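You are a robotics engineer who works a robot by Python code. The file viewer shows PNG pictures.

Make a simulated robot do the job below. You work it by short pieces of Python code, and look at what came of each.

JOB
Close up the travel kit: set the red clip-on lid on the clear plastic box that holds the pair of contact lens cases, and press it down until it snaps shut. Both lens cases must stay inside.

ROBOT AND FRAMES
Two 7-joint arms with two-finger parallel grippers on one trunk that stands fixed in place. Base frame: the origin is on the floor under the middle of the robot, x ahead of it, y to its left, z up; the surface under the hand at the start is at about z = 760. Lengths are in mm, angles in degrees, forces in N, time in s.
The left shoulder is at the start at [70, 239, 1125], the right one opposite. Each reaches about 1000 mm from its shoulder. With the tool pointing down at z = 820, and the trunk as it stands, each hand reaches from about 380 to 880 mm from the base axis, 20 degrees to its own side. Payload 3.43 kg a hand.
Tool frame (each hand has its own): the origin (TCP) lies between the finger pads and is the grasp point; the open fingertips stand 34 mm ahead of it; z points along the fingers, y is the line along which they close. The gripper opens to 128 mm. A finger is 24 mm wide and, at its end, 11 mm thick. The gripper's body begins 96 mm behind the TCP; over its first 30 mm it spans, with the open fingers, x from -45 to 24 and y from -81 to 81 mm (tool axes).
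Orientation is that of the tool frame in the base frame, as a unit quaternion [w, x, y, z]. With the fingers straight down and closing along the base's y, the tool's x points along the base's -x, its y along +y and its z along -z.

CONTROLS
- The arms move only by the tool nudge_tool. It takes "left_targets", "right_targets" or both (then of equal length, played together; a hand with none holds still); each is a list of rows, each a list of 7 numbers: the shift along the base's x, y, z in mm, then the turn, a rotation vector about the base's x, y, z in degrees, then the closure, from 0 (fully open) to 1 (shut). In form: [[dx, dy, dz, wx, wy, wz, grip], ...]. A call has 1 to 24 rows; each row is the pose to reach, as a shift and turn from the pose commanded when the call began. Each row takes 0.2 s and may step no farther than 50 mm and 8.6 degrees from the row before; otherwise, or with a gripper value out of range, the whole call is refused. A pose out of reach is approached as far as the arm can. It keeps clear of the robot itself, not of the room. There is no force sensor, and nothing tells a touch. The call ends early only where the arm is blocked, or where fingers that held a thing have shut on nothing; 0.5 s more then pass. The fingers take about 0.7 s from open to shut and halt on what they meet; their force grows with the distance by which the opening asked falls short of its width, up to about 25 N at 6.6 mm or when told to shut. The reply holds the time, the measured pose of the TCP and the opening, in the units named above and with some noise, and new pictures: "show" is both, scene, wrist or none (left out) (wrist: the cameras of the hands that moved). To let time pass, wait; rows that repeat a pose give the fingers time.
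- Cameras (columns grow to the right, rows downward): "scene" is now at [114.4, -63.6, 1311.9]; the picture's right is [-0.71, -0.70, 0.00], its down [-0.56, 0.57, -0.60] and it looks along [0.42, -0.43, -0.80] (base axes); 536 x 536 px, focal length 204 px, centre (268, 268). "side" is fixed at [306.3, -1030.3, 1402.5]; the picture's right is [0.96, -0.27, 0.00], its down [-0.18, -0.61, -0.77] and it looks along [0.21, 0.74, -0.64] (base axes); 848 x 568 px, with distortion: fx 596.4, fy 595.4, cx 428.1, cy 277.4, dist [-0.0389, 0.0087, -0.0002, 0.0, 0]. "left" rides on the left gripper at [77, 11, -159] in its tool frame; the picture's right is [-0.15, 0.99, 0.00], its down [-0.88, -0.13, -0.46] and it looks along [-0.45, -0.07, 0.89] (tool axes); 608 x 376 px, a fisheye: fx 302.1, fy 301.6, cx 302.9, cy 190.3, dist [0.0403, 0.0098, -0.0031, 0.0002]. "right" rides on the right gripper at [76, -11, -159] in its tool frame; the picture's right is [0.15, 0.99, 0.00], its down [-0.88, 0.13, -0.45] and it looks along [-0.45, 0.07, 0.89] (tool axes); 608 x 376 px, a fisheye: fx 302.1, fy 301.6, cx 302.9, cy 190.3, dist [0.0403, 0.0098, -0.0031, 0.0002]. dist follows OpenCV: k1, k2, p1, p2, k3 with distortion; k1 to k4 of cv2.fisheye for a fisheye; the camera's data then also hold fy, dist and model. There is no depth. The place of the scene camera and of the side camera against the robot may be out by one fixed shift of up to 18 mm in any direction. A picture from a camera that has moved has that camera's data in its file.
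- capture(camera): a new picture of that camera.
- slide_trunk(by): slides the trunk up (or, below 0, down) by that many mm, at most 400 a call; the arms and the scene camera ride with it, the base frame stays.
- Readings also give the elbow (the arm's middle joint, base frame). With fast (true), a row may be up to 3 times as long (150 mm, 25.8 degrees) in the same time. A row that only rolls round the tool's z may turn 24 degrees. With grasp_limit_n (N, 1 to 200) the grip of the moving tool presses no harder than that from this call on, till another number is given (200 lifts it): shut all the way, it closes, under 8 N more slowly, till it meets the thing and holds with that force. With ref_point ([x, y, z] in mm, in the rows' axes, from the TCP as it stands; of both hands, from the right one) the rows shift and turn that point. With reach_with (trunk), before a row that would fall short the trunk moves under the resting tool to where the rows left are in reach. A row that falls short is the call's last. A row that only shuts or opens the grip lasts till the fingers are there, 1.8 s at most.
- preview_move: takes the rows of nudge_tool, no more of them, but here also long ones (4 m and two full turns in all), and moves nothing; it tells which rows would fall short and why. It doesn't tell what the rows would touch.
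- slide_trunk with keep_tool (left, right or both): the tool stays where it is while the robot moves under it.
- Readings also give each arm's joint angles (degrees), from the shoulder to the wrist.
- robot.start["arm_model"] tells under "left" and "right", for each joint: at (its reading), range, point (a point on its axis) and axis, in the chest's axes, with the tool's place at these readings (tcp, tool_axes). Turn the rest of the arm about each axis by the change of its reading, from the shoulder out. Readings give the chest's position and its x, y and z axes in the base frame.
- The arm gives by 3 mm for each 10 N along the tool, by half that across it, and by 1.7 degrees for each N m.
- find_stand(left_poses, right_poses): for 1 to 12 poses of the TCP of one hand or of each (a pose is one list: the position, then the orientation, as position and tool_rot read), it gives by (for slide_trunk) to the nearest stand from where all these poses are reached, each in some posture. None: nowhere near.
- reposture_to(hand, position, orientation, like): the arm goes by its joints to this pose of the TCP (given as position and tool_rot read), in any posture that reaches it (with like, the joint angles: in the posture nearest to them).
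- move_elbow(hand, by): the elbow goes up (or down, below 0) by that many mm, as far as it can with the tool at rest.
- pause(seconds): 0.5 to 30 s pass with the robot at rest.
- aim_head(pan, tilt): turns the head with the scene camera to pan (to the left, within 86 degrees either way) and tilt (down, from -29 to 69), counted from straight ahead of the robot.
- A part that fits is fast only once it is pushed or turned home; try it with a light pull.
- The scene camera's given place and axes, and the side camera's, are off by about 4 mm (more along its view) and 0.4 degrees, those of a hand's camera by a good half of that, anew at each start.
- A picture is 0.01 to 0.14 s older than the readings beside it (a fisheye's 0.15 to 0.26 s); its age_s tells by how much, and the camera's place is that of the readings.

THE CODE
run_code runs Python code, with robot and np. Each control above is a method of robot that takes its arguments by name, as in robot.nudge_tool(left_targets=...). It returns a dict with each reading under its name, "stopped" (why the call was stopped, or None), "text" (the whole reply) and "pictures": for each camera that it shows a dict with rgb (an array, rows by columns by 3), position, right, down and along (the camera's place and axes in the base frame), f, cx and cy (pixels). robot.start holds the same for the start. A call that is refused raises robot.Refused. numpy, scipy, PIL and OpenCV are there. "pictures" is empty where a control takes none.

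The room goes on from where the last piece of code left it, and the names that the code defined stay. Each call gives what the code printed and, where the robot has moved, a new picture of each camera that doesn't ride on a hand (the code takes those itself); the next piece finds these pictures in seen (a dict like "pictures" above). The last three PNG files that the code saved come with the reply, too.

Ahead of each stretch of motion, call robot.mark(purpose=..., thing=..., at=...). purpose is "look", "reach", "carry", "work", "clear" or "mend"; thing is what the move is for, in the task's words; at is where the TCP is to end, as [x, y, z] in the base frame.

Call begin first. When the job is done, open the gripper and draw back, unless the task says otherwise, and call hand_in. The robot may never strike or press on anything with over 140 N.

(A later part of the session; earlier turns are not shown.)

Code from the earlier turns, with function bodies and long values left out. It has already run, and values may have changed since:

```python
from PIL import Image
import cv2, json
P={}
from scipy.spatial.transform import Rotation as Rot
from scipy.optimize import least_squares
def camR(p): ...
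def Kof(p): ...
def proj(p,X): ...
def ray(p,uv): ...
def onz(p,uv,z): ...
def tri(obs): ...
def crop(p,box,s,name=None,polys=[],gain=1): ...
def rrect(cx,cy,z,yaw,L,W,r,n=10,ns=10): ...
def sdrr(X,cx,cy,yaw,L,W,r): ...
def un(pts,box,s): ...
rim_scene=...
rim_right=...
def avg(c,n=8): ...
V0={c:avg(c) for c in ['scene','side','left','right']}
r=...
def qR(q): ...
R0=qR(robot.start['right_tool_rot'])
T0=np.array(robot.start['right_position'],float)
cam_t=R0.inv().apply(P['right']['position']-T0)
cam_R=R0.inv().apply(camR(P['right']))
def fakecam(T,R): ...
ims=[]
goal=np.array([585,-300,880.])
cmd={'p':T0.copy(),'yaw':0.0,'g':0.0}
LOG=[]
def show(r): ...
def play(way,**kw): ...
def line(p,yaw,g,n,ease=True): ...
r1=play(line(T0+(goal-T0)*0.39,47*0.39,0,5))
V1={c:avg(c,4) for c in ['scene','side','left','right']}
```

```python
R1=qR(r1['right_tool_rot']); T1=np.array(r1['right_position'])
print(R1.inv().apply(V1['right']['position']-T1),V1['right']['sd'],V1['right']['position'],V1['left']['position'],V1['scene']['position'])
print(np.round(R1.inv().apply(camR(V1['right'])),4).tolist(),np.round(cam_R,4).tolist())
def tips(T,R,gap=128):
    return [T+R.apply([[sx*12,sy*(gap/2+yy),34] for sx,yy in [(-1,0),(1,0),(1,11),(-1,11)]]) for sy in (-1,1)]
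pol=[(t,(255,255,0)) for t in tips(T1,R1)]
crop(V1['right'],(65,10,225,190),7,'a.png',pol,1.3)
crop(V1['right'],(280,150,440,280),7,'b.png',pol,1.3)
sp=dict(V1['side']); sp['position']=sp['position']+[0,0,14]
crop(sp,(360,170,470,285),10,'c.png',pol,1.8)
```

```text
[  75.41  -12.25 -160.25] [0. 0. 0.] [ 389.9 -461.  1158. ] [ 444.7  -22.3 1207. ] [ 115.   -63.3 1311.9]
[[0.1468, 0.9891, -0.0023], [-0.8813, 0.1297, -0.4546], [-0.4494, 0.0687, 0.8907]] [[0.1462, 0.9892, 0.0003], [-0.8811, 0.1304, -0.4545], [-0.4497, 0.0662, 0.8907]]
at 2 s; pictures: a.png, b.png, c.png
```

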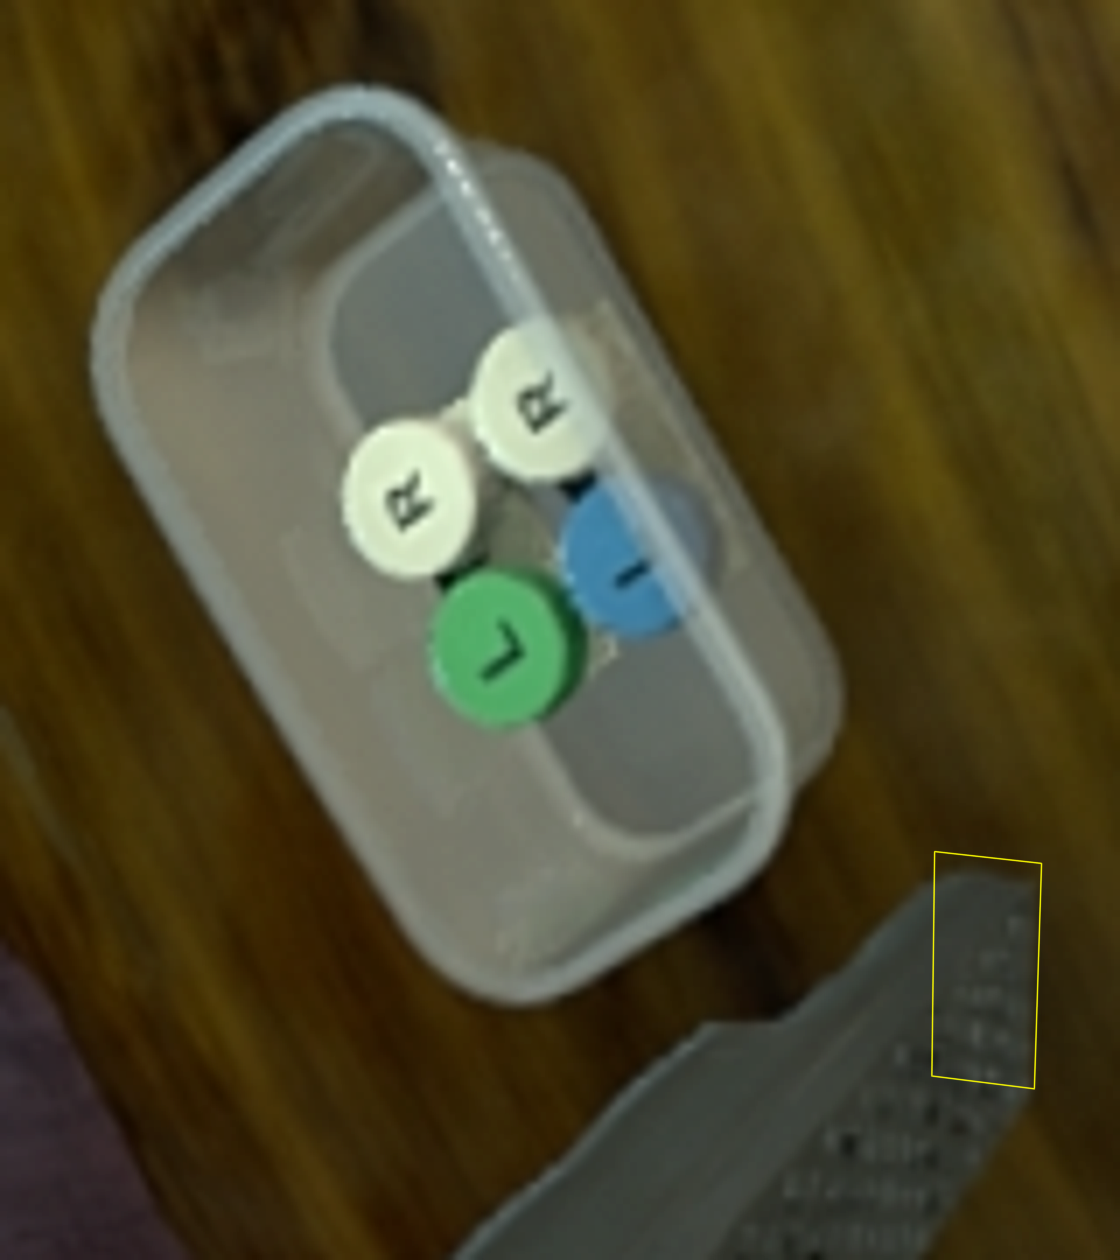

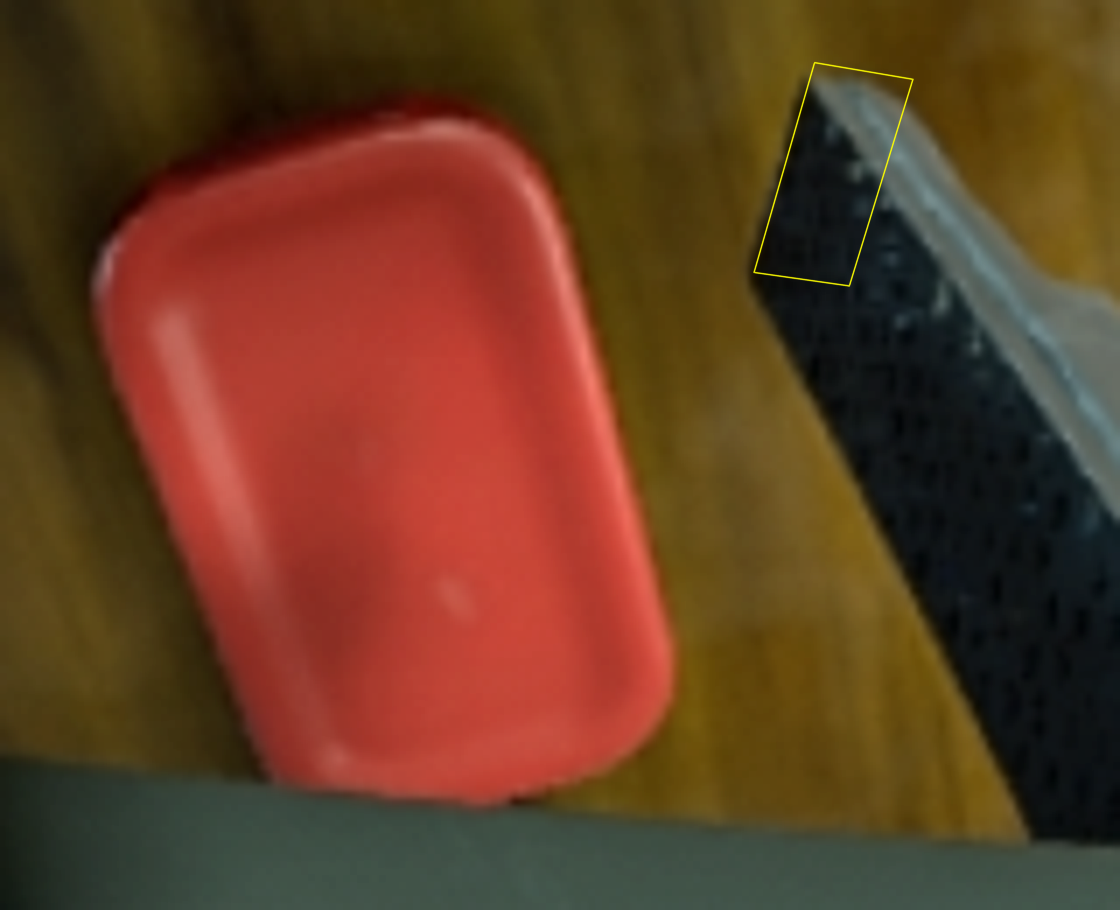

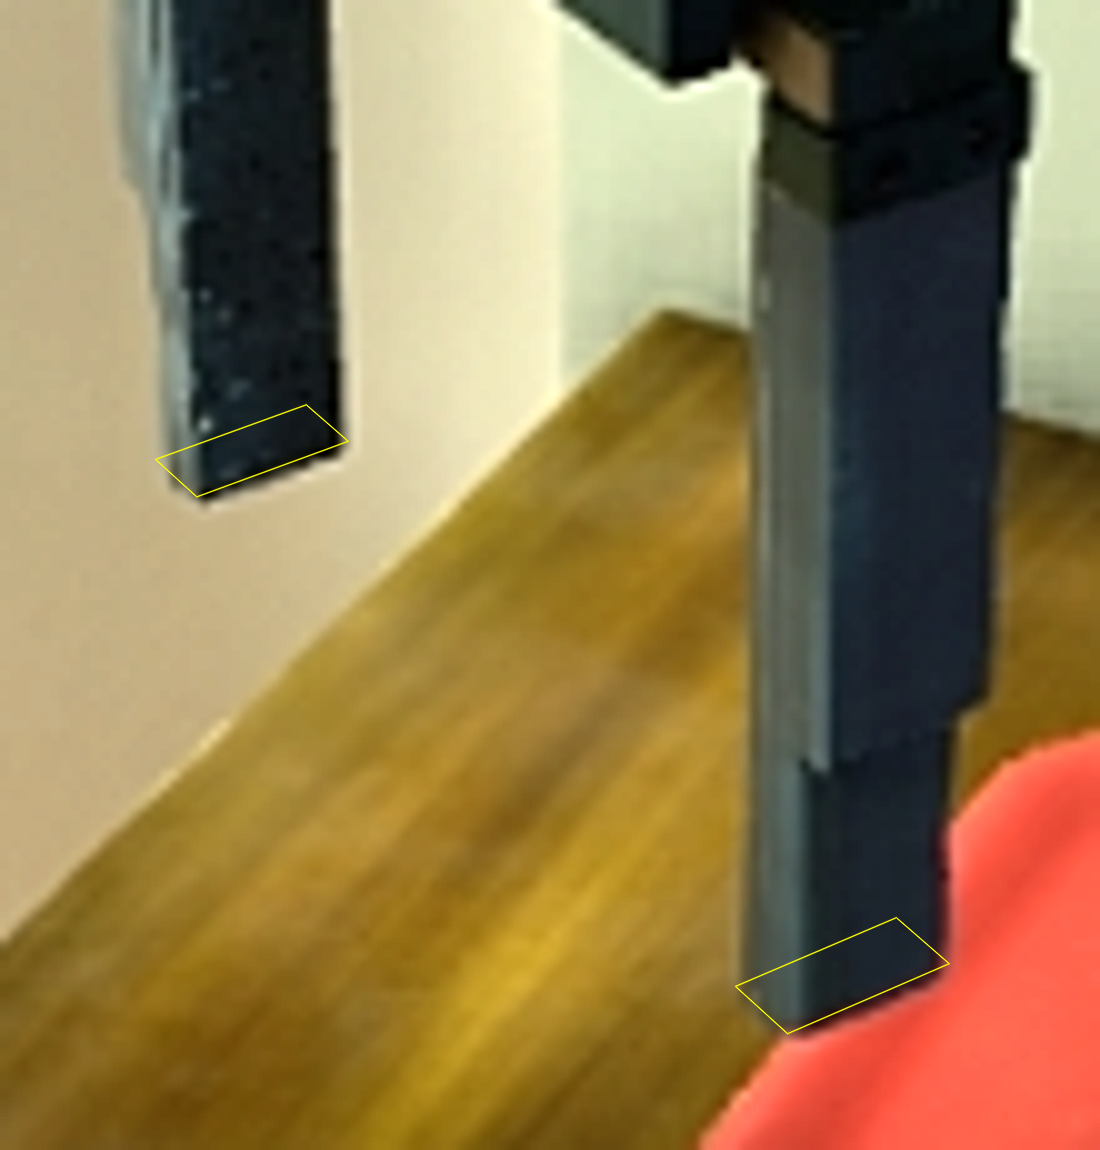

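```python
from scipy.ndimage import map_coordinates, gaussian_filter
from scipy.spatial import ConvexHull
def lid3d(cx,cy,z0,yaw,L,W,r,h,e=2.5):
    return np.vstack([rrect(cx,cy,z0,yaw,L,W,r,10,0),rrect(cx,cy,z0+h-e,yaw,L,W,r,10,0),rrect(cx,cy,z0+h-0.3*e,yaw,L-0.6*e,W-0.6*e,r-0.3*e,10,0),rrect(cx,cy,z0+h,yaw,L-2*e,W-2*e,r-e,10,0)])
def hullres(p,X,uv):
    # signed distance (px, approx.) of the pixels from the silhouette of convex set X
    c=X.mean(0)-p['position']; a=c/np.linalg.norm(c); u=np.cross(a,[0.3,1,0.1]);u/=np.linalg.norm(u);v=np.cross(a,u)
    D=X-p['position']; q=np.c_[D@u,D@v]/(D@a)[:,None]
    d=ray(p,uv); w=np.c_[d@u,d@v]/(d@a)[:,None]
    H=ConvexHull(q).equations
    return (w@H[:,:2].T+H[:,2]).max(1)*p['f']
def sil(p,X,step=2.0):
    c=X.mean(0)-p['position']; a=c/np.linalg.norm(c); u=np.cross(a,[0.3,1,0.1]);u/=np.linalg.norm(u);v=np.cross(a,u)
    D=X-p['position']; q=np.c_[D@u,D@v]/(D@a)[:,None]
    Y=X[ConvexHull(q).vertices]; Y=np.vstack([Y,Y[:1]]); s=np.r_[0,np.cumsum(np.linalg.norm(np.diff(Y,axis=0),axis=1))]
    t=np.arange(0,s[-1],step); return np.c_[[np.interp(t,s,Y[:,i]) for i in range(3)]].T
def samp(im,uv): return np.stack([map_coordinates(im[...,k],[uv[...,1],uv[...,0]],order=1,mode='nearest') for k in range(3)],-1)
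def iswood(c): return (c[...,2]<0.62*c[...,1]+2)&(c[...,0]<1.75*c[...,1]+3)
def isred(c): return (c[...,0]>1.75*c[...,1]+5)&(c[...,0]>1.4*c[...,2])
def redcontour(p,needwood=True):
    im=p['frgb']; m=isred(im)&(im[...,0]>35)
    m=cv2.morphologyEx(m.astype(np.uint8),cv2.MORPH_OPEN,np.ones((3,3)))
    m=cv2.morphologyEx(m,cv2.MORPH_CLOSE,np.ones((5,5)))
    c=max(cv2.findContours(m,cv2.RETR_EXTERNAL,cv2.CHAIN_APPROX_NONE)[0],key=cv2.contourArea)[:,0].astype(float)
    from scipy.ndimage import gaussian_filter1d as g1
    c=g1(c,2,axis=0,mode='wrap'); t=np.roll(c,-2,0)-np.roll(c,2,0); n=np.c_[t[:,1],-t[:,0]]; n/=np.linalg.norm(n,axis=1)[:,None]+1e-9
    if np.mean(((c-c.mean(0))*n).sum(1))<0:n=-n
    out=[];s=np.linspace(-2,3,21)
    for a,b in zip(c[::2],n[::2]):
        if a[1]<4 or a[0]<4: continue
        pr=samp(im,a+s[:,None]*b)
        if needwood and not iswood(samp(im,(a+4*b)[None]))[0]: continue
        g=np.linalg.norm(pr[4:]-pr[:-4],axis=1); w=np.maximum(g-0.6*g.max(),0)
        out.append(a+b*(w@s[2:-2])/w.sum())
    return np.array(out)
def shifted(p,d,rv=(0,0,0)):
    q=dict(p); q['position']=p['position']+d; q['right'],q['down'],q['along']=Rot.from_rotvec(np.radians(rv)).apply(camR(p)); return q
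lv=[shifted(V0['side'],[0,0,15]),shifted(V0['scene'],[0,0,15]),V0['left'],V0['right'],V1['right']]
lc=[redcontour(p) for p in lv]
f=least_squares(lambda q:np.concatenate([hullres(p,lid3d(*q),c) for p,c in zip(lv,lc)]),[585,-300,760,47,176,97,28,16],loss='soft_l1',f_scale=0.5)
print(f.x,[np.round(np.std(hullres(p,lid3d(*f.x),c)),2) for p,c in zip(lv,lc)])
def panel(p,c,X,size=400,gain=1.3):
    uv=proj(p,X); m=(uv.max(0)+uv.min(0))/2; h=int((uv.max(0)-uv.min(0)).max()/2+8)
    box=(int(m[0]-h),int(m[1]-h),int(m[0]-h)+2*h,int(m[1]-h)+2*h); s=max(2,int(np.ceil(size/2/h)))
    a=crop(p,box,s,None,[(sil(p,X),(0,255,255))],gain)
    for u in c: cv2.circle(a,tuple(np.round(((u+0.5-box[:2])*s-0.5)*16).astype(int).tolist()),24,(255,255,0),-1,cv2.LINE_AA,4)
    return cv2.resize(a,(size,size),interpolation=cv2.INTER_AREA)
ims=[panel(p,c,lid3d(*f.x)) for p,c in zip(lv,lc)];ims.append(ims[0]*0)
Image.fromarray(np.vstack([np.hstack(ims[:3]),np.hstack(ims[3:])])).save('a.png')
```

```text
[ 586.92 -303.14  758.56   45.3   169.71   95.65   29.04   24.28] [np.float64(0.98), np.float64(0.59), np.float64(1.55), np.float64(0.63), np.float64(0.95)]
at 2 s; pictures: a.png
```

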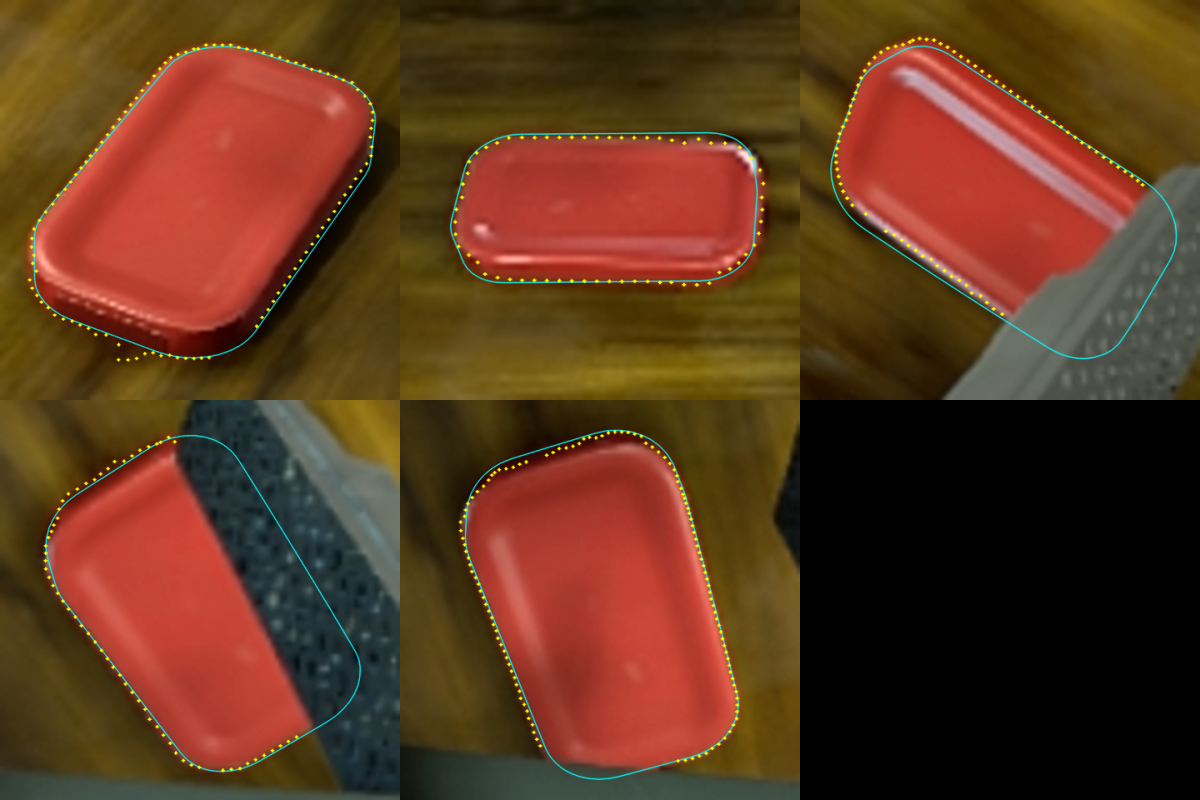

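```python
robot.mark(purpose='reach',thing='red clip-on lid',at=[587,-303,797])
r2=play(line([588,-304,858],46,0,8))
V2={c:avg(c,4) for c in ['scene','side','left','right']}
R2=qR(r2['right_tool_rot']); T2=np.array(r2['right_position'])
print(R2.inv().apply(V2['right']['position']-T2))
crop(V2['right'],(0,0,608,376),2,'a.png',[(sil(V2['right'],lid3d(*f.x)),(0,255,255))],gain=1.3)
```

```text
t 4.7 stopped None pos [584.6, -303.6, 859.8] ypr [46.16  0.04 -0.11] gap 128.0 cmd [ 588. -304.  858.] 46.0
  joints [-56.8, 141.7, 34.6, 106.7, 109.2, -53.0, 3.3] elbow [377.1, -491.4, 1291.5] chest [5.4, -0.7, 1125.4] left [521.0, -33.4, 1048.9]
[  76.78  -10.42 -159.72]
at 5 s; pictures: scene, side, a.png
```

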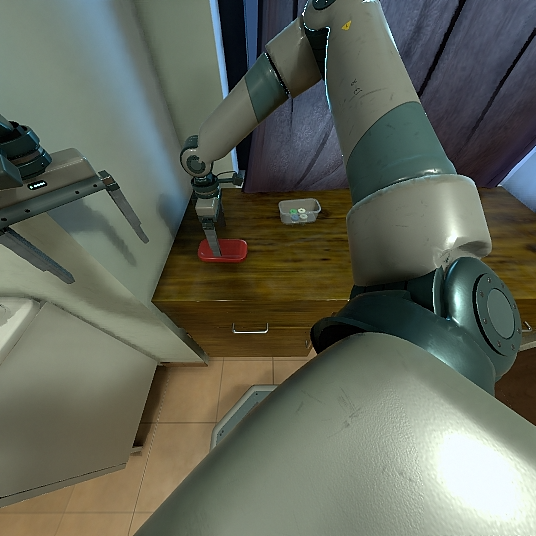

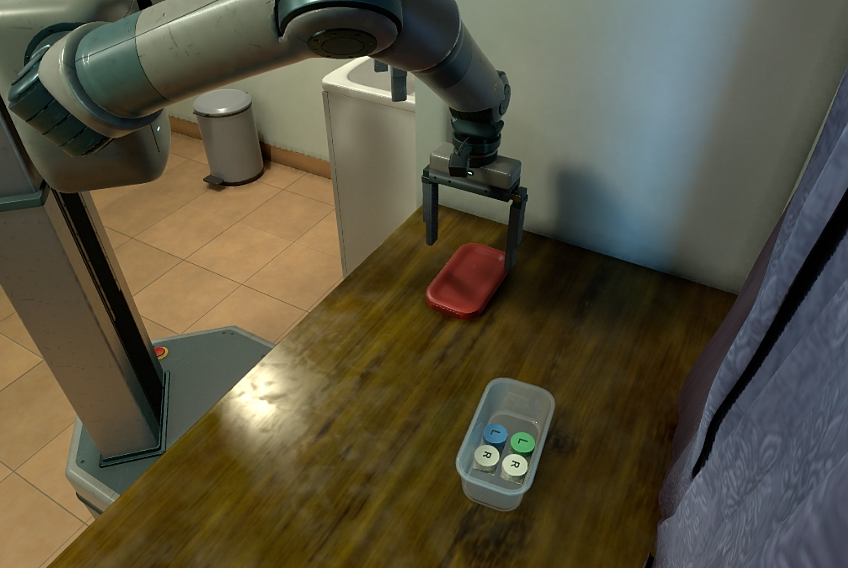

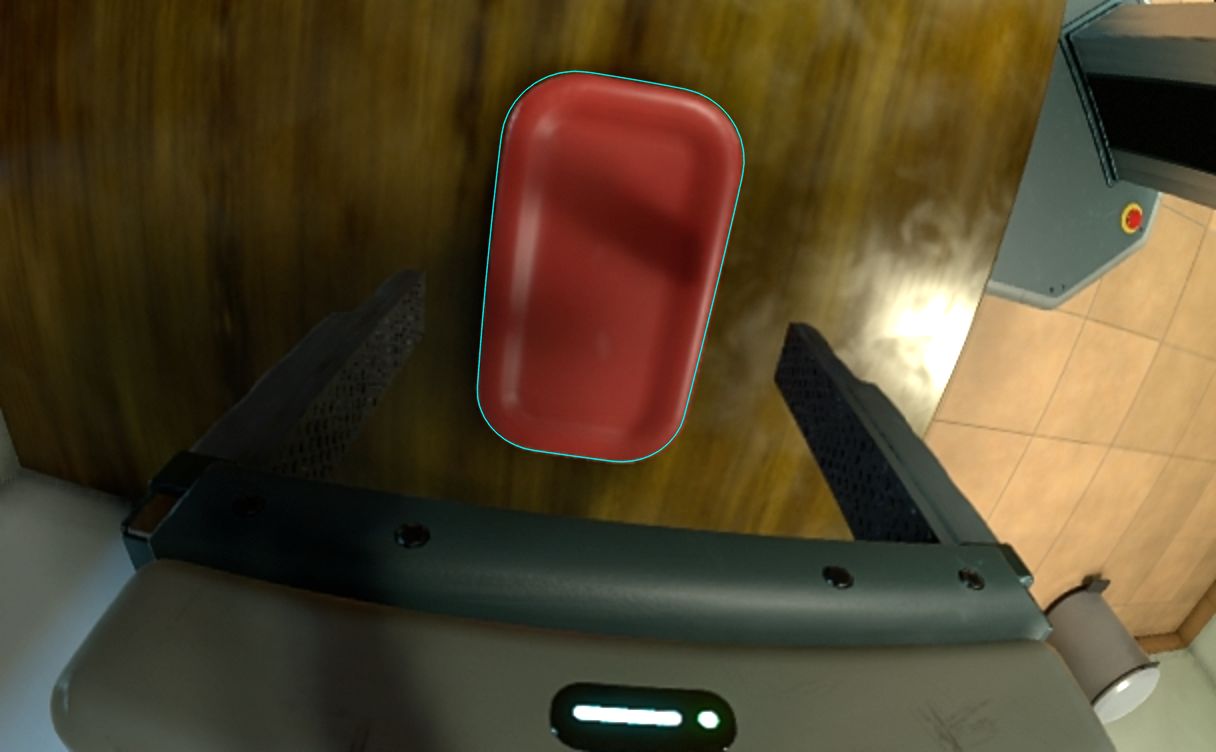

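```python
gx=np.arange(250,850,1.0);gy=np.arange(-900,-50,1.0)
GX,GY=np.meshgrid(gx,gy)
def ortho(p,z=760):
    X=np.c_[GX.ravel(),GY.ravel(),np.full(GX.size,z)]
    uv=proj(p,X).astype(np.float32).reshape(*GX.shape,2)
    return cv2.remap(p['frgb'],uv[...,0],uv[...,1],cv2.INTER_CUBIC,borderValue=(0,0,255))
views={'side':V0['side'],'scene':V0['scene'],'left':V0['left'],'r0':V0['right'],'r1':V1['right'],'r2':V2['right']}
init={k:(shifted(p,[0,0,15]) if k in('side','scene') else p) for k,p in views.items()}
O={k:ortho(p) for k,p in init.items()}
ims=[np.clip(O[k]*1.6,0,255).astype(np.uint8) for k in O]
Image.fromarray(np.vstack([np.hstack(ims[:3]),np.hstack(ims[3:])])).resize((1350,1275)).save('a.png')
pol=[(t,(255,255,0)) for t in tips(T2,R2)]
crop(shifted(V2['side'],[0,0,15]),(415,215,525,325),11,'b.png',pol,1.8)
print(robot.preview_move(right_targets=[[2,0,-30,0,0,0,0],[2,0,-62,0,0,0,0],[2,0,0,0,0,0,0],[-65,-335,30,0,0,6,0],[-65,-335,-20,0,0,6,0]])['text'])
```

```text
every row is in reach
at 5 s; pictures: scene, side, a.png, b.png
```

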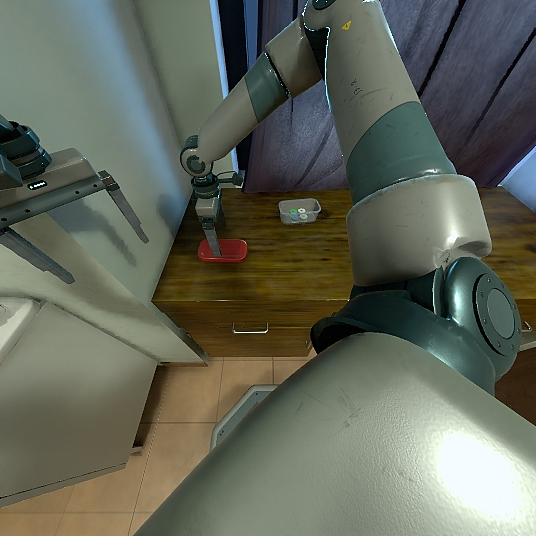

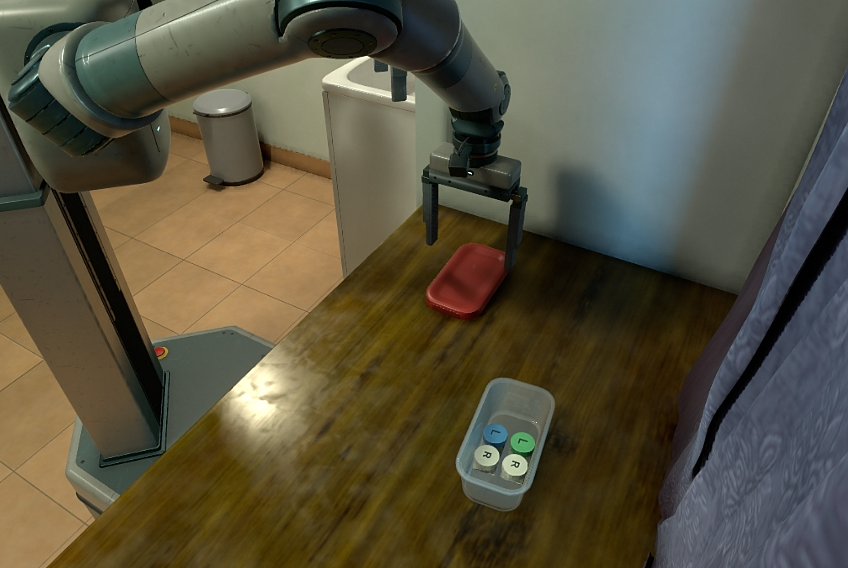

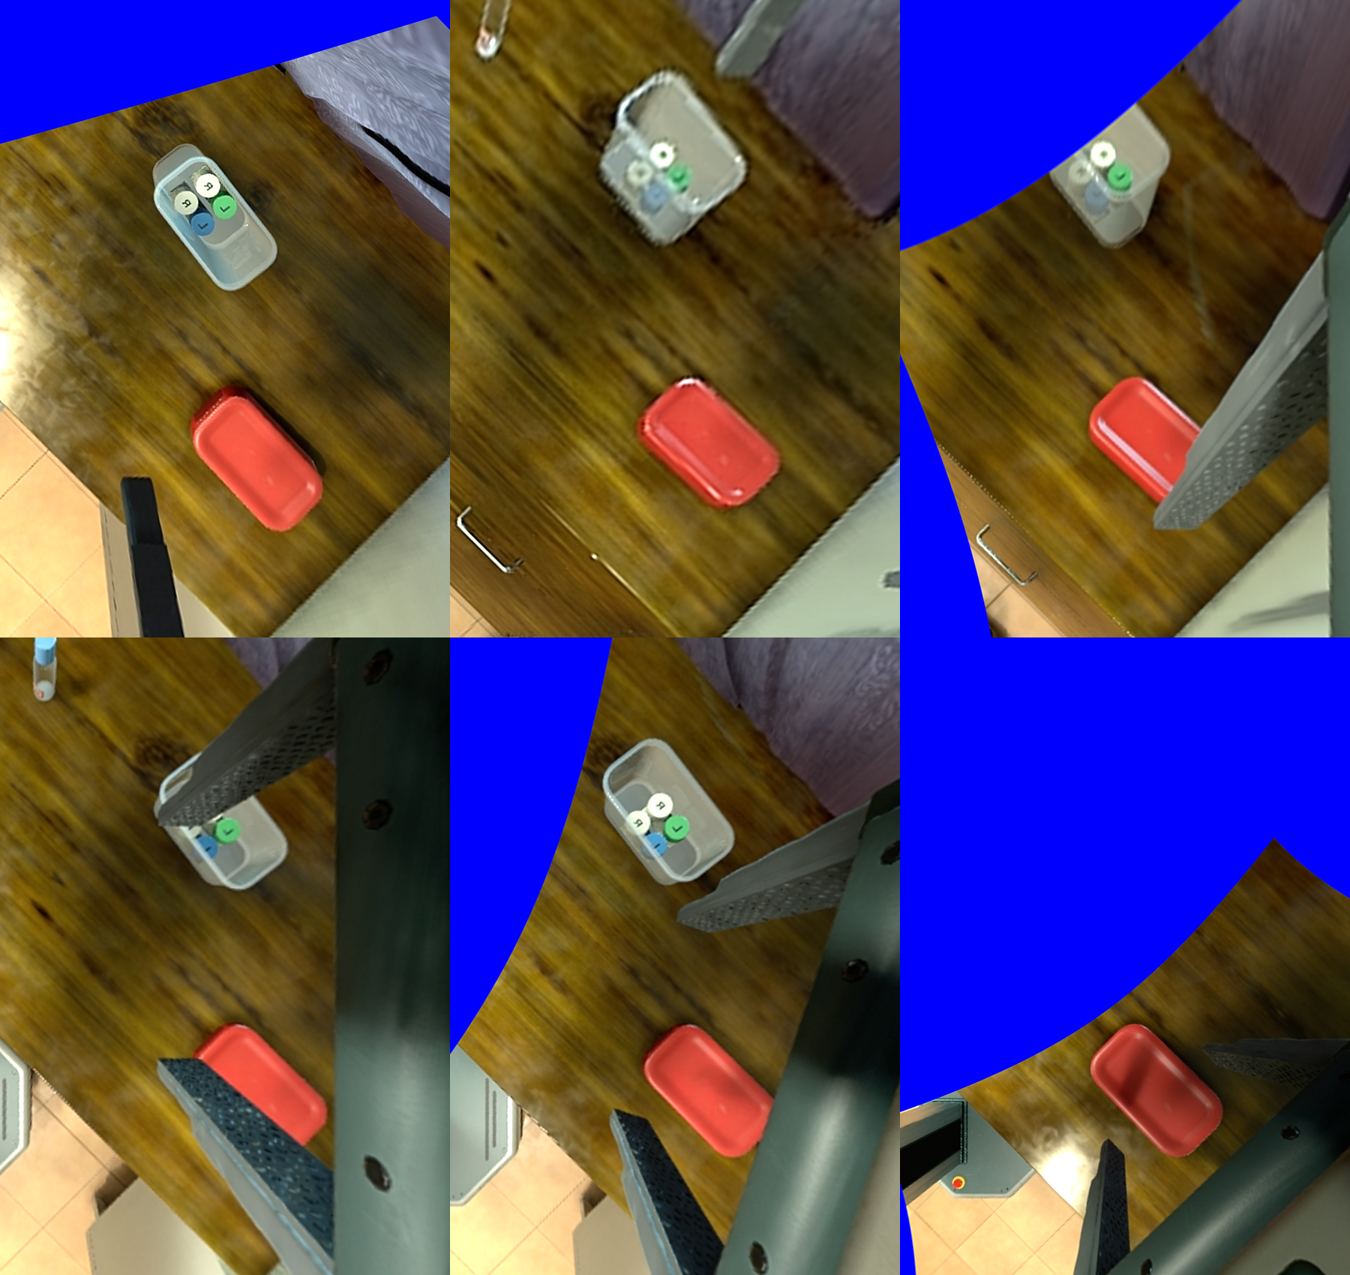

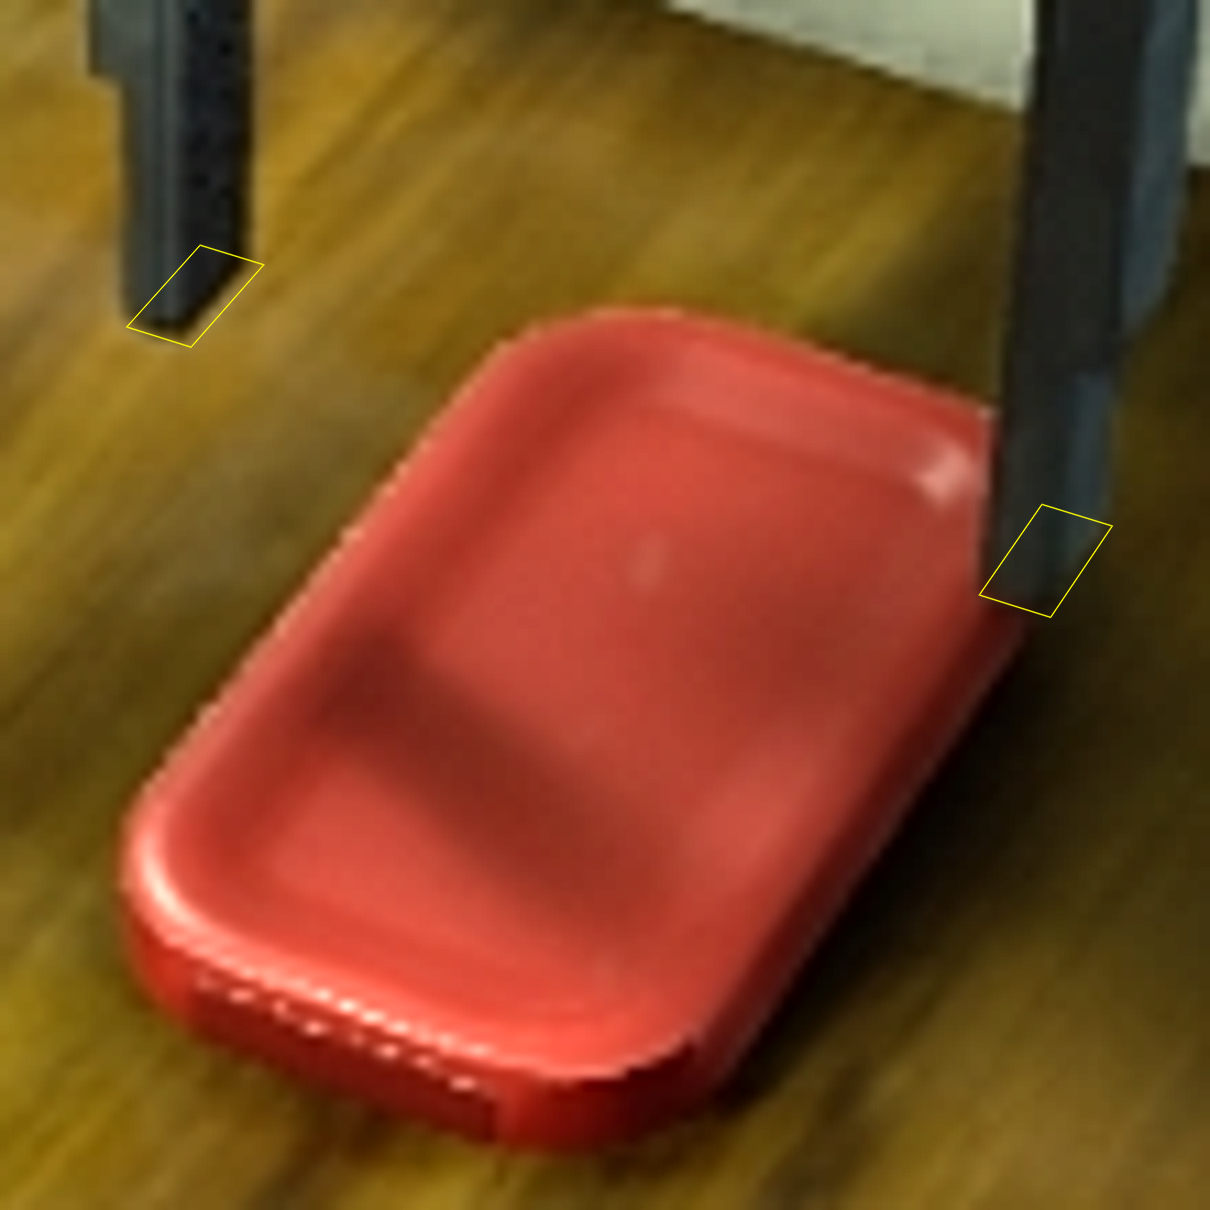

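```python
from scipy.ndimage import binary_erosion
def prep(o):
    b=cv2.GaussianBlur(o,(0,0),1.5)
    m=iswood(b)&(b[...,0]<150)&((GX-GY)/1.414>445)&((GX-GY)/1.414<960)
    m=binary_erosion(m,iterations=5)
    g=np.log(np.maximum(o[...,0]+o[...,1],1)+10); mf=m.astype(float)
    bp=gaussian_filter(g*mf,1.8)/np.maximum(gaussian_filter(mf,1.8),1e-3)-gaussian_filter(g*mf,7)/np.maximum(gaussian_filter(mf,7),1e-3)
    return (bp*mf).astype(np.float32),m
PR={k:prep(o) for k,o in O.items()}
def match(a,b,pa,pb,h=28,S=9,thr=0.7):
    A,ma=a;B,mb=b;out=[]
    for i in range(h+S,GX.shape[0]-h-S,25):
        for j in range(h+S,GX.shape[1]-h-S,25):
            if ma[i-h:i+h+1,j-h:j+h+1].mean()<0.97 or mb[i-h:i+h+1,j-h:j+h+1].mean()<0.97: continue
            c=cv2.matchTemplate(B[i-h-S:i+h+S+1,j-h-S:j+h+S+1],A[i-h:i+h+1,j-h:j+h+1],cv2.TM_CCOEFF_NORMED)
            y,x=np.unravel_index(c.argmax(),c.shape)
            if c.max()<thr or min(x,y)==0 or max(x,y)==2*S: continue
            g=np.array([c[y,x+1]-c[y,x-1],c[y+1,x]-c[y-1,x]])/2
            hxy=(c[y+1,x+1]+c[y-1,x-1]-c[y+1,x-1]-c[y-1,x+1])/4
            H=-np.array([[c[y,x+1]+c[y,x-1]-2*c[y,x],hxy],[hxy,c[y+1,x]+c[y-1,x]-2*c[y,x]]])
            ev,U=np.linalg.eigh(H)
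            if ev[0]<=0: continue
            d=np.linalg.solve(H,g)
            if abs(d).max()>1.5: continue
            d=d+[x-S,y-S]
            W=np.diag([ev[0]/ev[1],1])@U.T
            out.append((proj(pa,[gx[j],gy[i],760])[0],proj(pb,[gx[j]+d[0],gy[i]+d[1],760])[0],W,d))
    return out
import itertools
M={}
for a,b in itertools.combinations(O,2):
    o=match(PR[a],PR[b],init[a],init[b])
    if len(o)>2:
        M[a,b]=[np.array([x[k] for x in o]) for k in range(4)]
        print(a,b,len(o),np.median(M[a,b][3],0))
rim_r1=un([(360,84),(410,97),(445,128),(300,104),(220,168),(140,237),(102,295),(90,360),(105,430),(160,530),(240,675),(320,805),(400,925),(450,983),(520,1008),(580,992),(660,942),(740,888),(780,838),(791,780),(775,720),(700,592),(560,338)],(65,10),7)
rim_side2=un([(460,72),(540,85),(650,116),(770,153),(840,195),(876,255),(880,310),(842,450),(790,625),(740,800),(695,945),(655,992),(545,1021),(400,985),(250,932),(140,875),(98,820),(85,760),(100,700),(180,515),(260,325),(325,170),(360,112),(410,82)],(445,368),8)
RIM={'side':rim_side2,'scene':rim_scene,'r0':rim_right,'r1':rim_r1}
CAP={'g':{'side':un([(622,594)],(445,368),8),'r1':un([(498,650)],(65,10),7),'r0':un([(300,302)],(140,110),4),'left':un([(88,382)],(0,100),5),'scene':un([(865,212)],(185,185),8)},
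     'w':{'side':un([(559,777)],(445,368),8),'r1':un([(409,499)],(65,10),7),'left':un([(36,346)],(0,100),5),'scene':un([(931,206)],(185,185),8)},
     'w2':{'side':un([(336,701)],(445,368),8),'r1':un([(540,402)],(65,10),7),'scene':un([(946,251)],(185,185),8)}}
LC={k:redcontour(p) for k,p in views.items()}
cam_t=np.array([76.4,-11.2,-159.6]); cam_R=(cam_R+R1.inv().apply(camR(V1['right']))+R2.inv().apply(camR(V2['right'])))/3
def toolof(p):
    R=Rot.align_vectors(camR(p),cam_R)[0]; return p['position']-R.apply(cam_t),R
for k in('r0','r1','r2'): print(k,toolof(views[k])[0])
# finger corner observations: (view,pose,tool point,pixel)
FT=[('r1','r1',[12,64,34],un([(811,72)],(280,150),7)),('r1','r1',[-12,64,34],un([(748,281)],(280,150),7)),
    ('r1','r1',[12,-64,34],un([(1038,878)],(65,10),7)),('r1','r1',[-12,-64,34],un([(1032,1100)],(65,10),7)),
    ('side','r1',[12,64,34],un([(200,506)],(360,170),10)),('side','r1',[-12,64,34],un([(347,453)],(360,170),10)),
    ('side','r1',[12,-74,33],un([(790,1040)],(360,170),10)),('side','r1',[-12,-74,33],un([(948,975)],(360,170),10)),
    ('side','r0',[12,64,34],un([(214,578)],(310,130),7)),('side','r0',[12,-74,33],un([(378,1105)],(310,130),7)),('side','r0',[-12,-74,33],un([(543,1075)],(310,130),7)),
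    ('side','r2',[12,64,34],un([(183,338)],(415,215),11)),('side','r2',[-12,64,34],un([(255,257)],(415,215),11)),('side','r2',[12,-64,34],un([(978,590)],(415,215),11)),
    ('scene','r0',[12,-64,34],un([(568,525)],(280,120),10)),('scene','r0',[-12,-64,34],un([(495,495)],(280,120),10))]
def handcam(p,m,e=np.zeros(6)):
    T,R=toolof(p); return shifted(p,R.apply(m[:3])+e[:3],R.apply(m[3:])+e[3:])
def rim3d(cx,cy,z,yaw,L,W,r,t=2.0): return np.vstack([rrect(cx,cy,z,yaw,L,W,r,10,0),rrect(cx,cy,z-t,yaw,L,W,r,10,0)])
def unpack(x):
    C={'side':shifted(views['side'],x[0:3],x[3:6]),'scene':shifted(views['scene'],x[6:9],x[9:12]),'left':shifted(views['left'],x[12:15],x[15:18])}
    E={k:x[24+6*i:30+6*i] for i,k in enumerate(('r0','r1','r2'))}
    for k in E: C[k]=handcam(views[k],x[18:24],E[k])
    return C,E,x[42],x[43:50],x[50:57],x[57:66].reshape(3,3)
def resid(x,parts=False):
    C,E,zt,l,b,caps=unpack(x); o={}
    o['prior']=np.r_[(x[0:3]-x[6:9])/4,x[0:3]/12,x[3:6]/0.3,x[9:12]/0.3,x[12:15]/2,x[15:18]/0.2,x[18:21]/1.5,x[21:24]/0.15,np.concatenate([np.r_[e[:3]/0.5,e[3:]/0.05] for e in E.values()])]
    o['wood']=np.concatenate([np.einsum('nij,nj->ni',W,(onz(C[a],ua,zt)-onz(C[bb],ub,zt))[:,:2]).ravel()/(2 if 'scene' in(a,bb) else 1.2) for (a,bb),(ua,ub,W,d) in M.items()])
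    X=lid3d(l[0],l[1],zt,*l[2:]); o['lid']=np.concatenate([hullres(C[k],X,c)/2 for k,c in LC.items()])
    X=rim3d(*b); o['rim']=np.concatenate([hullres(C[k],X,c)/0.8 for k,c in RIM.items()])
    o['cap']=np.concatenate([(proj(C[k],caps[i])-uv).ravel()/0.4 for i,c in enumerate(CAP.values()) for k,uv in c.items()])
    ft=[]
    for v,k,pt,uv in FT:
        T,R=TOOL[k]; ft.append((proj(C[v],T+E[k][:3]+R.apply(pt))-uv).ravel()/0.7)
    o['ft']=np.concatenate(ft)
    return o if parts else np.concatenate(list(o.values()))
TOOL={k:toolof(views[k]) for k in('r0','r1','r2')}
x0=np.zeros(66);x0[2]=x0[8]=15;x0[42]=760;x0[43:50]=[587,-303,45.5,170,96,29,22];x0[50:57]=[518,-639,818,52,162,91,25];x0[57:]=[540,-637,782,520,-662,782,495,-642,782]
ba=least_squares(resid,x0,loss='soft_l1',f_scale=1.0,max_nfev=40)
x=ba.x; C,E,zt,lidp,boxp,caps=unpack(x)
sd=np.sqrt(np.diag(np.linalg.inv(ba.jac.T@ba.jac)))
print('side',x[:6],'scene',x[6:12],'left',x[12:18],'mount',x[18:24],E,sep='\n')
print('zt',zt,sd[42],'lid',lidp,sd[43:50],'box',boxp,sd[50:57],caps,sep='\n')
print({k:round(float(np.sqrt(np.mean(v**2))),2) for k,v in resid(x,True).items()})
X=lid3d(lidp[0],lidp[1],zt,*lidp[2:])
ims=[panel(C[k],LC[k],X) for k in C]
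Image.fromarray(np.vstack([np.hstack(ims[:3]),np.hstack(ims[3:])])).save('a.png')
ims=[panel(C[k],RIM[k],rim3d(*boxp),600) for k in RIM]
Image.fromarray(np.vstack([np.hstack(ims[:2]),np.hstack(ims[2:])])).save('b.png')
```

```text
side scene 192 [-3.73  0.77]
side left 100 [-2.34  3.13]
side r0 110 [ 0.99 -0.41]
side r1 77 [2.05 0.27]
side r2 41 [1.07 4.42]
scene left 146 [2.07 2.99]
scene r0 159 [6.23 0.24]
scene r1 87 [6.56 0.11]
scene r2 39 [3.74 3.73]
left r0 103 [ 3.43 -4.11]
left r1 77 [ 4.66 -2.98]
left r2 10 [ 3.47 -0.  ]
r0 r1 83 [1.29 0.96]
r0 r2 9 [1.71 4.47]
r1 r2 15 [-0.72  3.  ]
r0 [ 378.68 -510.62 1070.5 ]
r1 [ 458.65 -426.57  998.24]
r2 [ 584.09 -302.97  860.15]
side
[-0.44  0.69 15.81 -0.06 -0.11  0.03]
scene
[ 5.57 -6.21  7.93  0.18 -0.3   0.12]
left
[ 2.03 -1.89 -1.06 -0.16  0.08  0.2 ]
mount
[ 1.21 -0.33 -2.38 -0.08  0.05  0.05]
{'r0': array([ 0.18, -0.02,  0.06,  0.05, -0.04,  0.01]), 'r1': array([-0.36,  0.25, -1.19, -0.01,  0.01, -0.  ]), 'r2': array([ 0.03, -0.13,  1.  , -0.04,  0.  , -0.02])}
zt
760.1366829658122
1.0850598831238805
lid
[ 587.02 -302.8    45.05  171.87   96.35   30.03   22.97]
[0.66 0.68 0.22 0.97 0.51 0.75 0.9 ]
box
[ 517.61 -640.08  818.93   52.2   162.54   90.11   25.34]
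[0.7  0.77 1.05 0.32 0.79 0.61 1.13]
[[ 541.7  -637.24  782.05]
 [ 520.32 -665.02  781.78]
 [ 492.29 -643.2   782.04]]
{'prior': 0.89, 'wood': 0.15, 'lid': 0.36, 'rim': 0.4, 'cap': 0.37, 'ft': 0.82}
at 5 s; pictures: a.png, b.png
```

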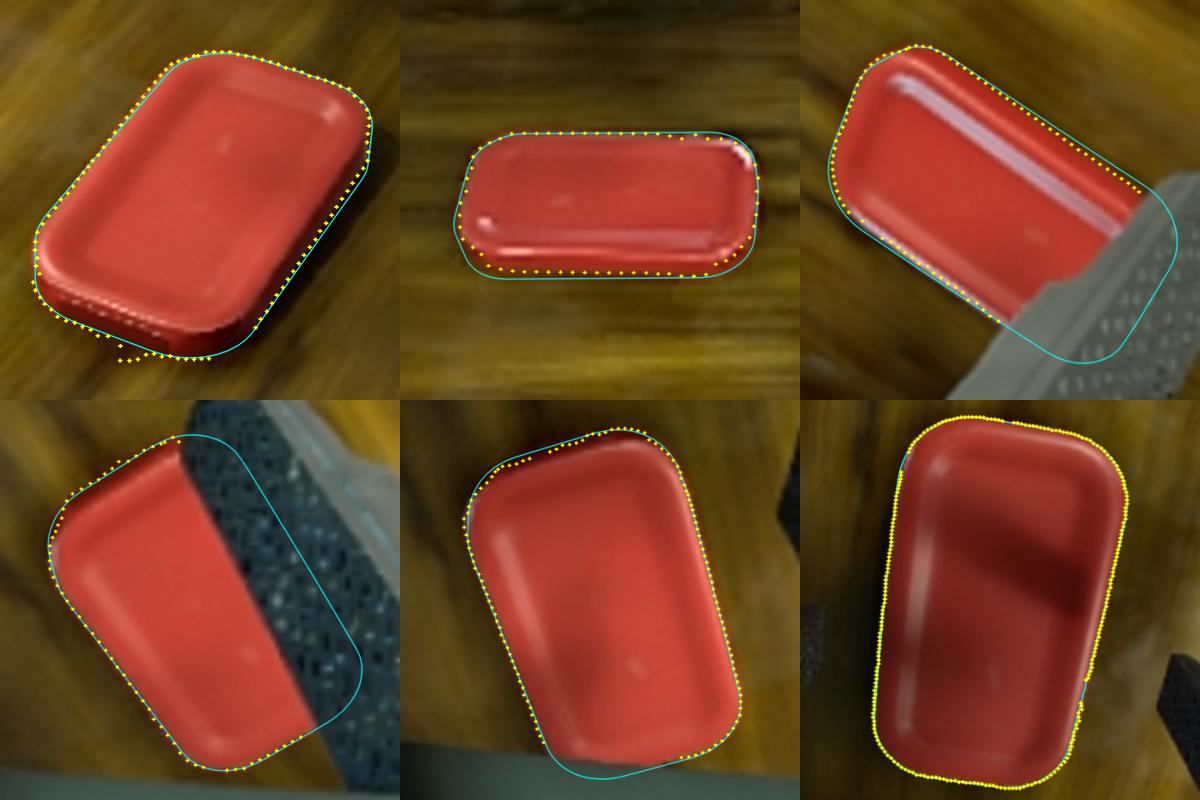

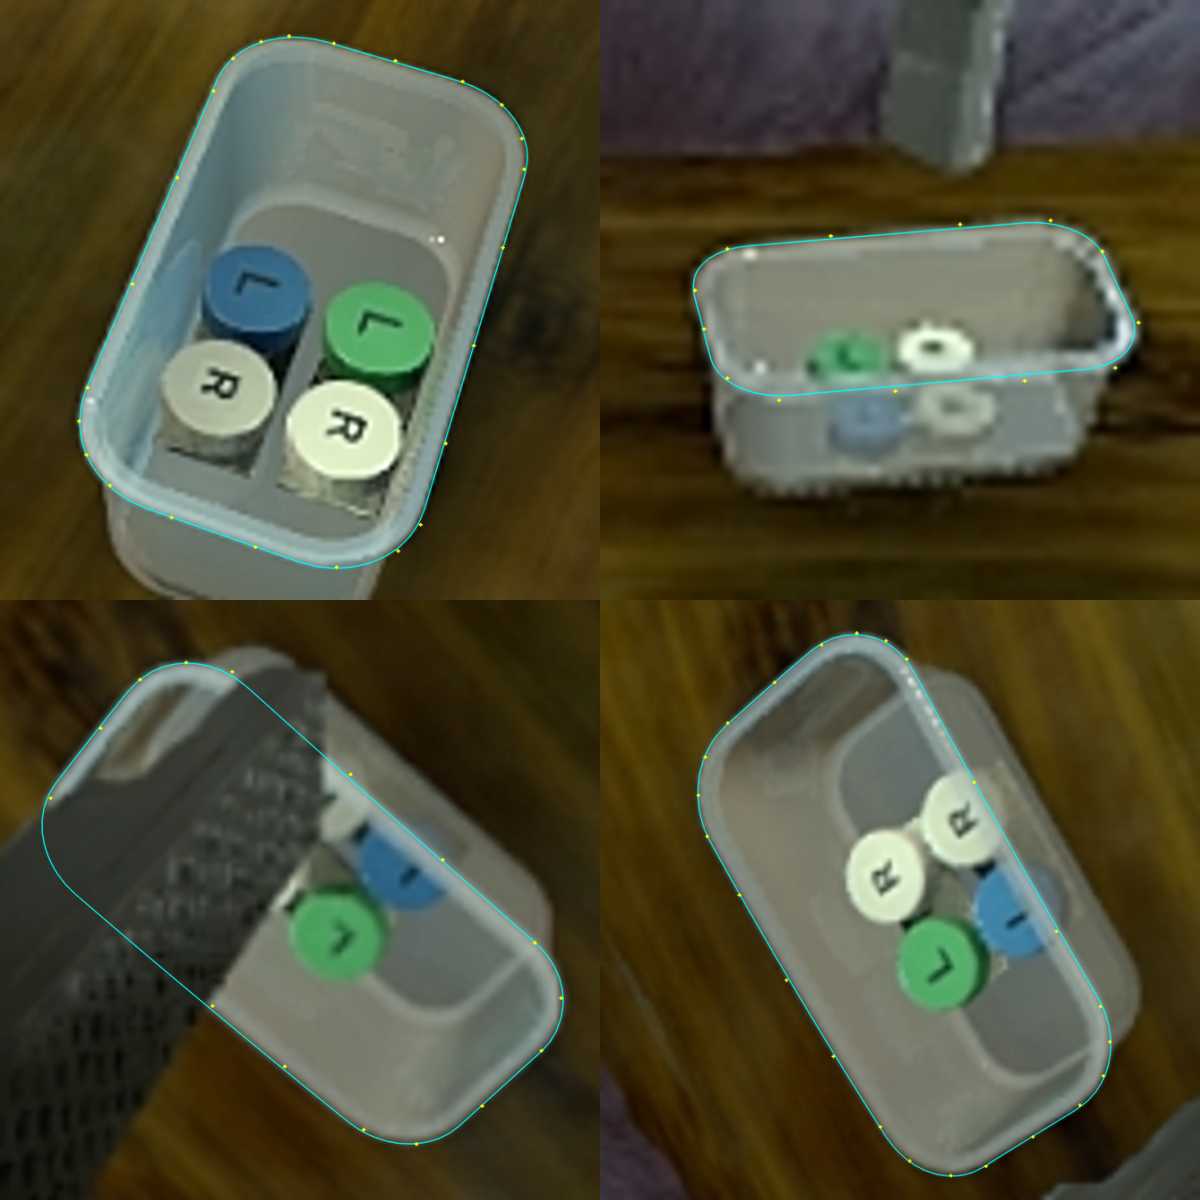

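```python
robot.mark(purpose='reach',thing='red clip-on lid',at=[587,-303,798])
w=line([590.3,-303.7,795.8],45.0,0.1,5)
w.append(np.r_[w[-1][:4],1.0])
r3=play(w)
V3={c:avg(c,3) for c in ['scene','side','left','right']}
mount=x[18:24].copy(); sidecal=x[:6].copy(); scenecal=x[6:12].copy()
def SC(p): return shifted(p,sidecal[:3],sidecal[3:])
def HC(p): return handcam(p,mount)
def EC(p): return shifted(p,scenecal[:3],scenecal[3:])
print(toolof(V3['right'])[0])
X=lid3d(lidp[0],lidp[1],zt,*lidp[2:])
p=HC(V3['right']);crop(p,(0,0,608,376),2,'a.png',[(sil(p,X),(0,255,255))],gain=1.3)
p=SC(V3['side']);crop(p,(415,215,525,325),10,'b.png',[(sil(p,X),(0,255,255))],1.8)
```

```text
t 6.8 stopped None pos [587.1, -302.8, 797.2] ypr [45.18  0.15 -0.06] gap 96.8 cmd [ 590.3 -303.7  795.8] 45.0
  joints [-63.5, 143.6, 32.9, 104.6, 104.8, -47.2, 6.4] elbow [398.5, -477.5, 1257.8] chest [5.5, -0.6, 1125.4] left [521.3, -33.2, 1048.6]
[ 588.05 -304.07  795.54]
at 7 s; pictures: scene, side, a.png, b.png
```

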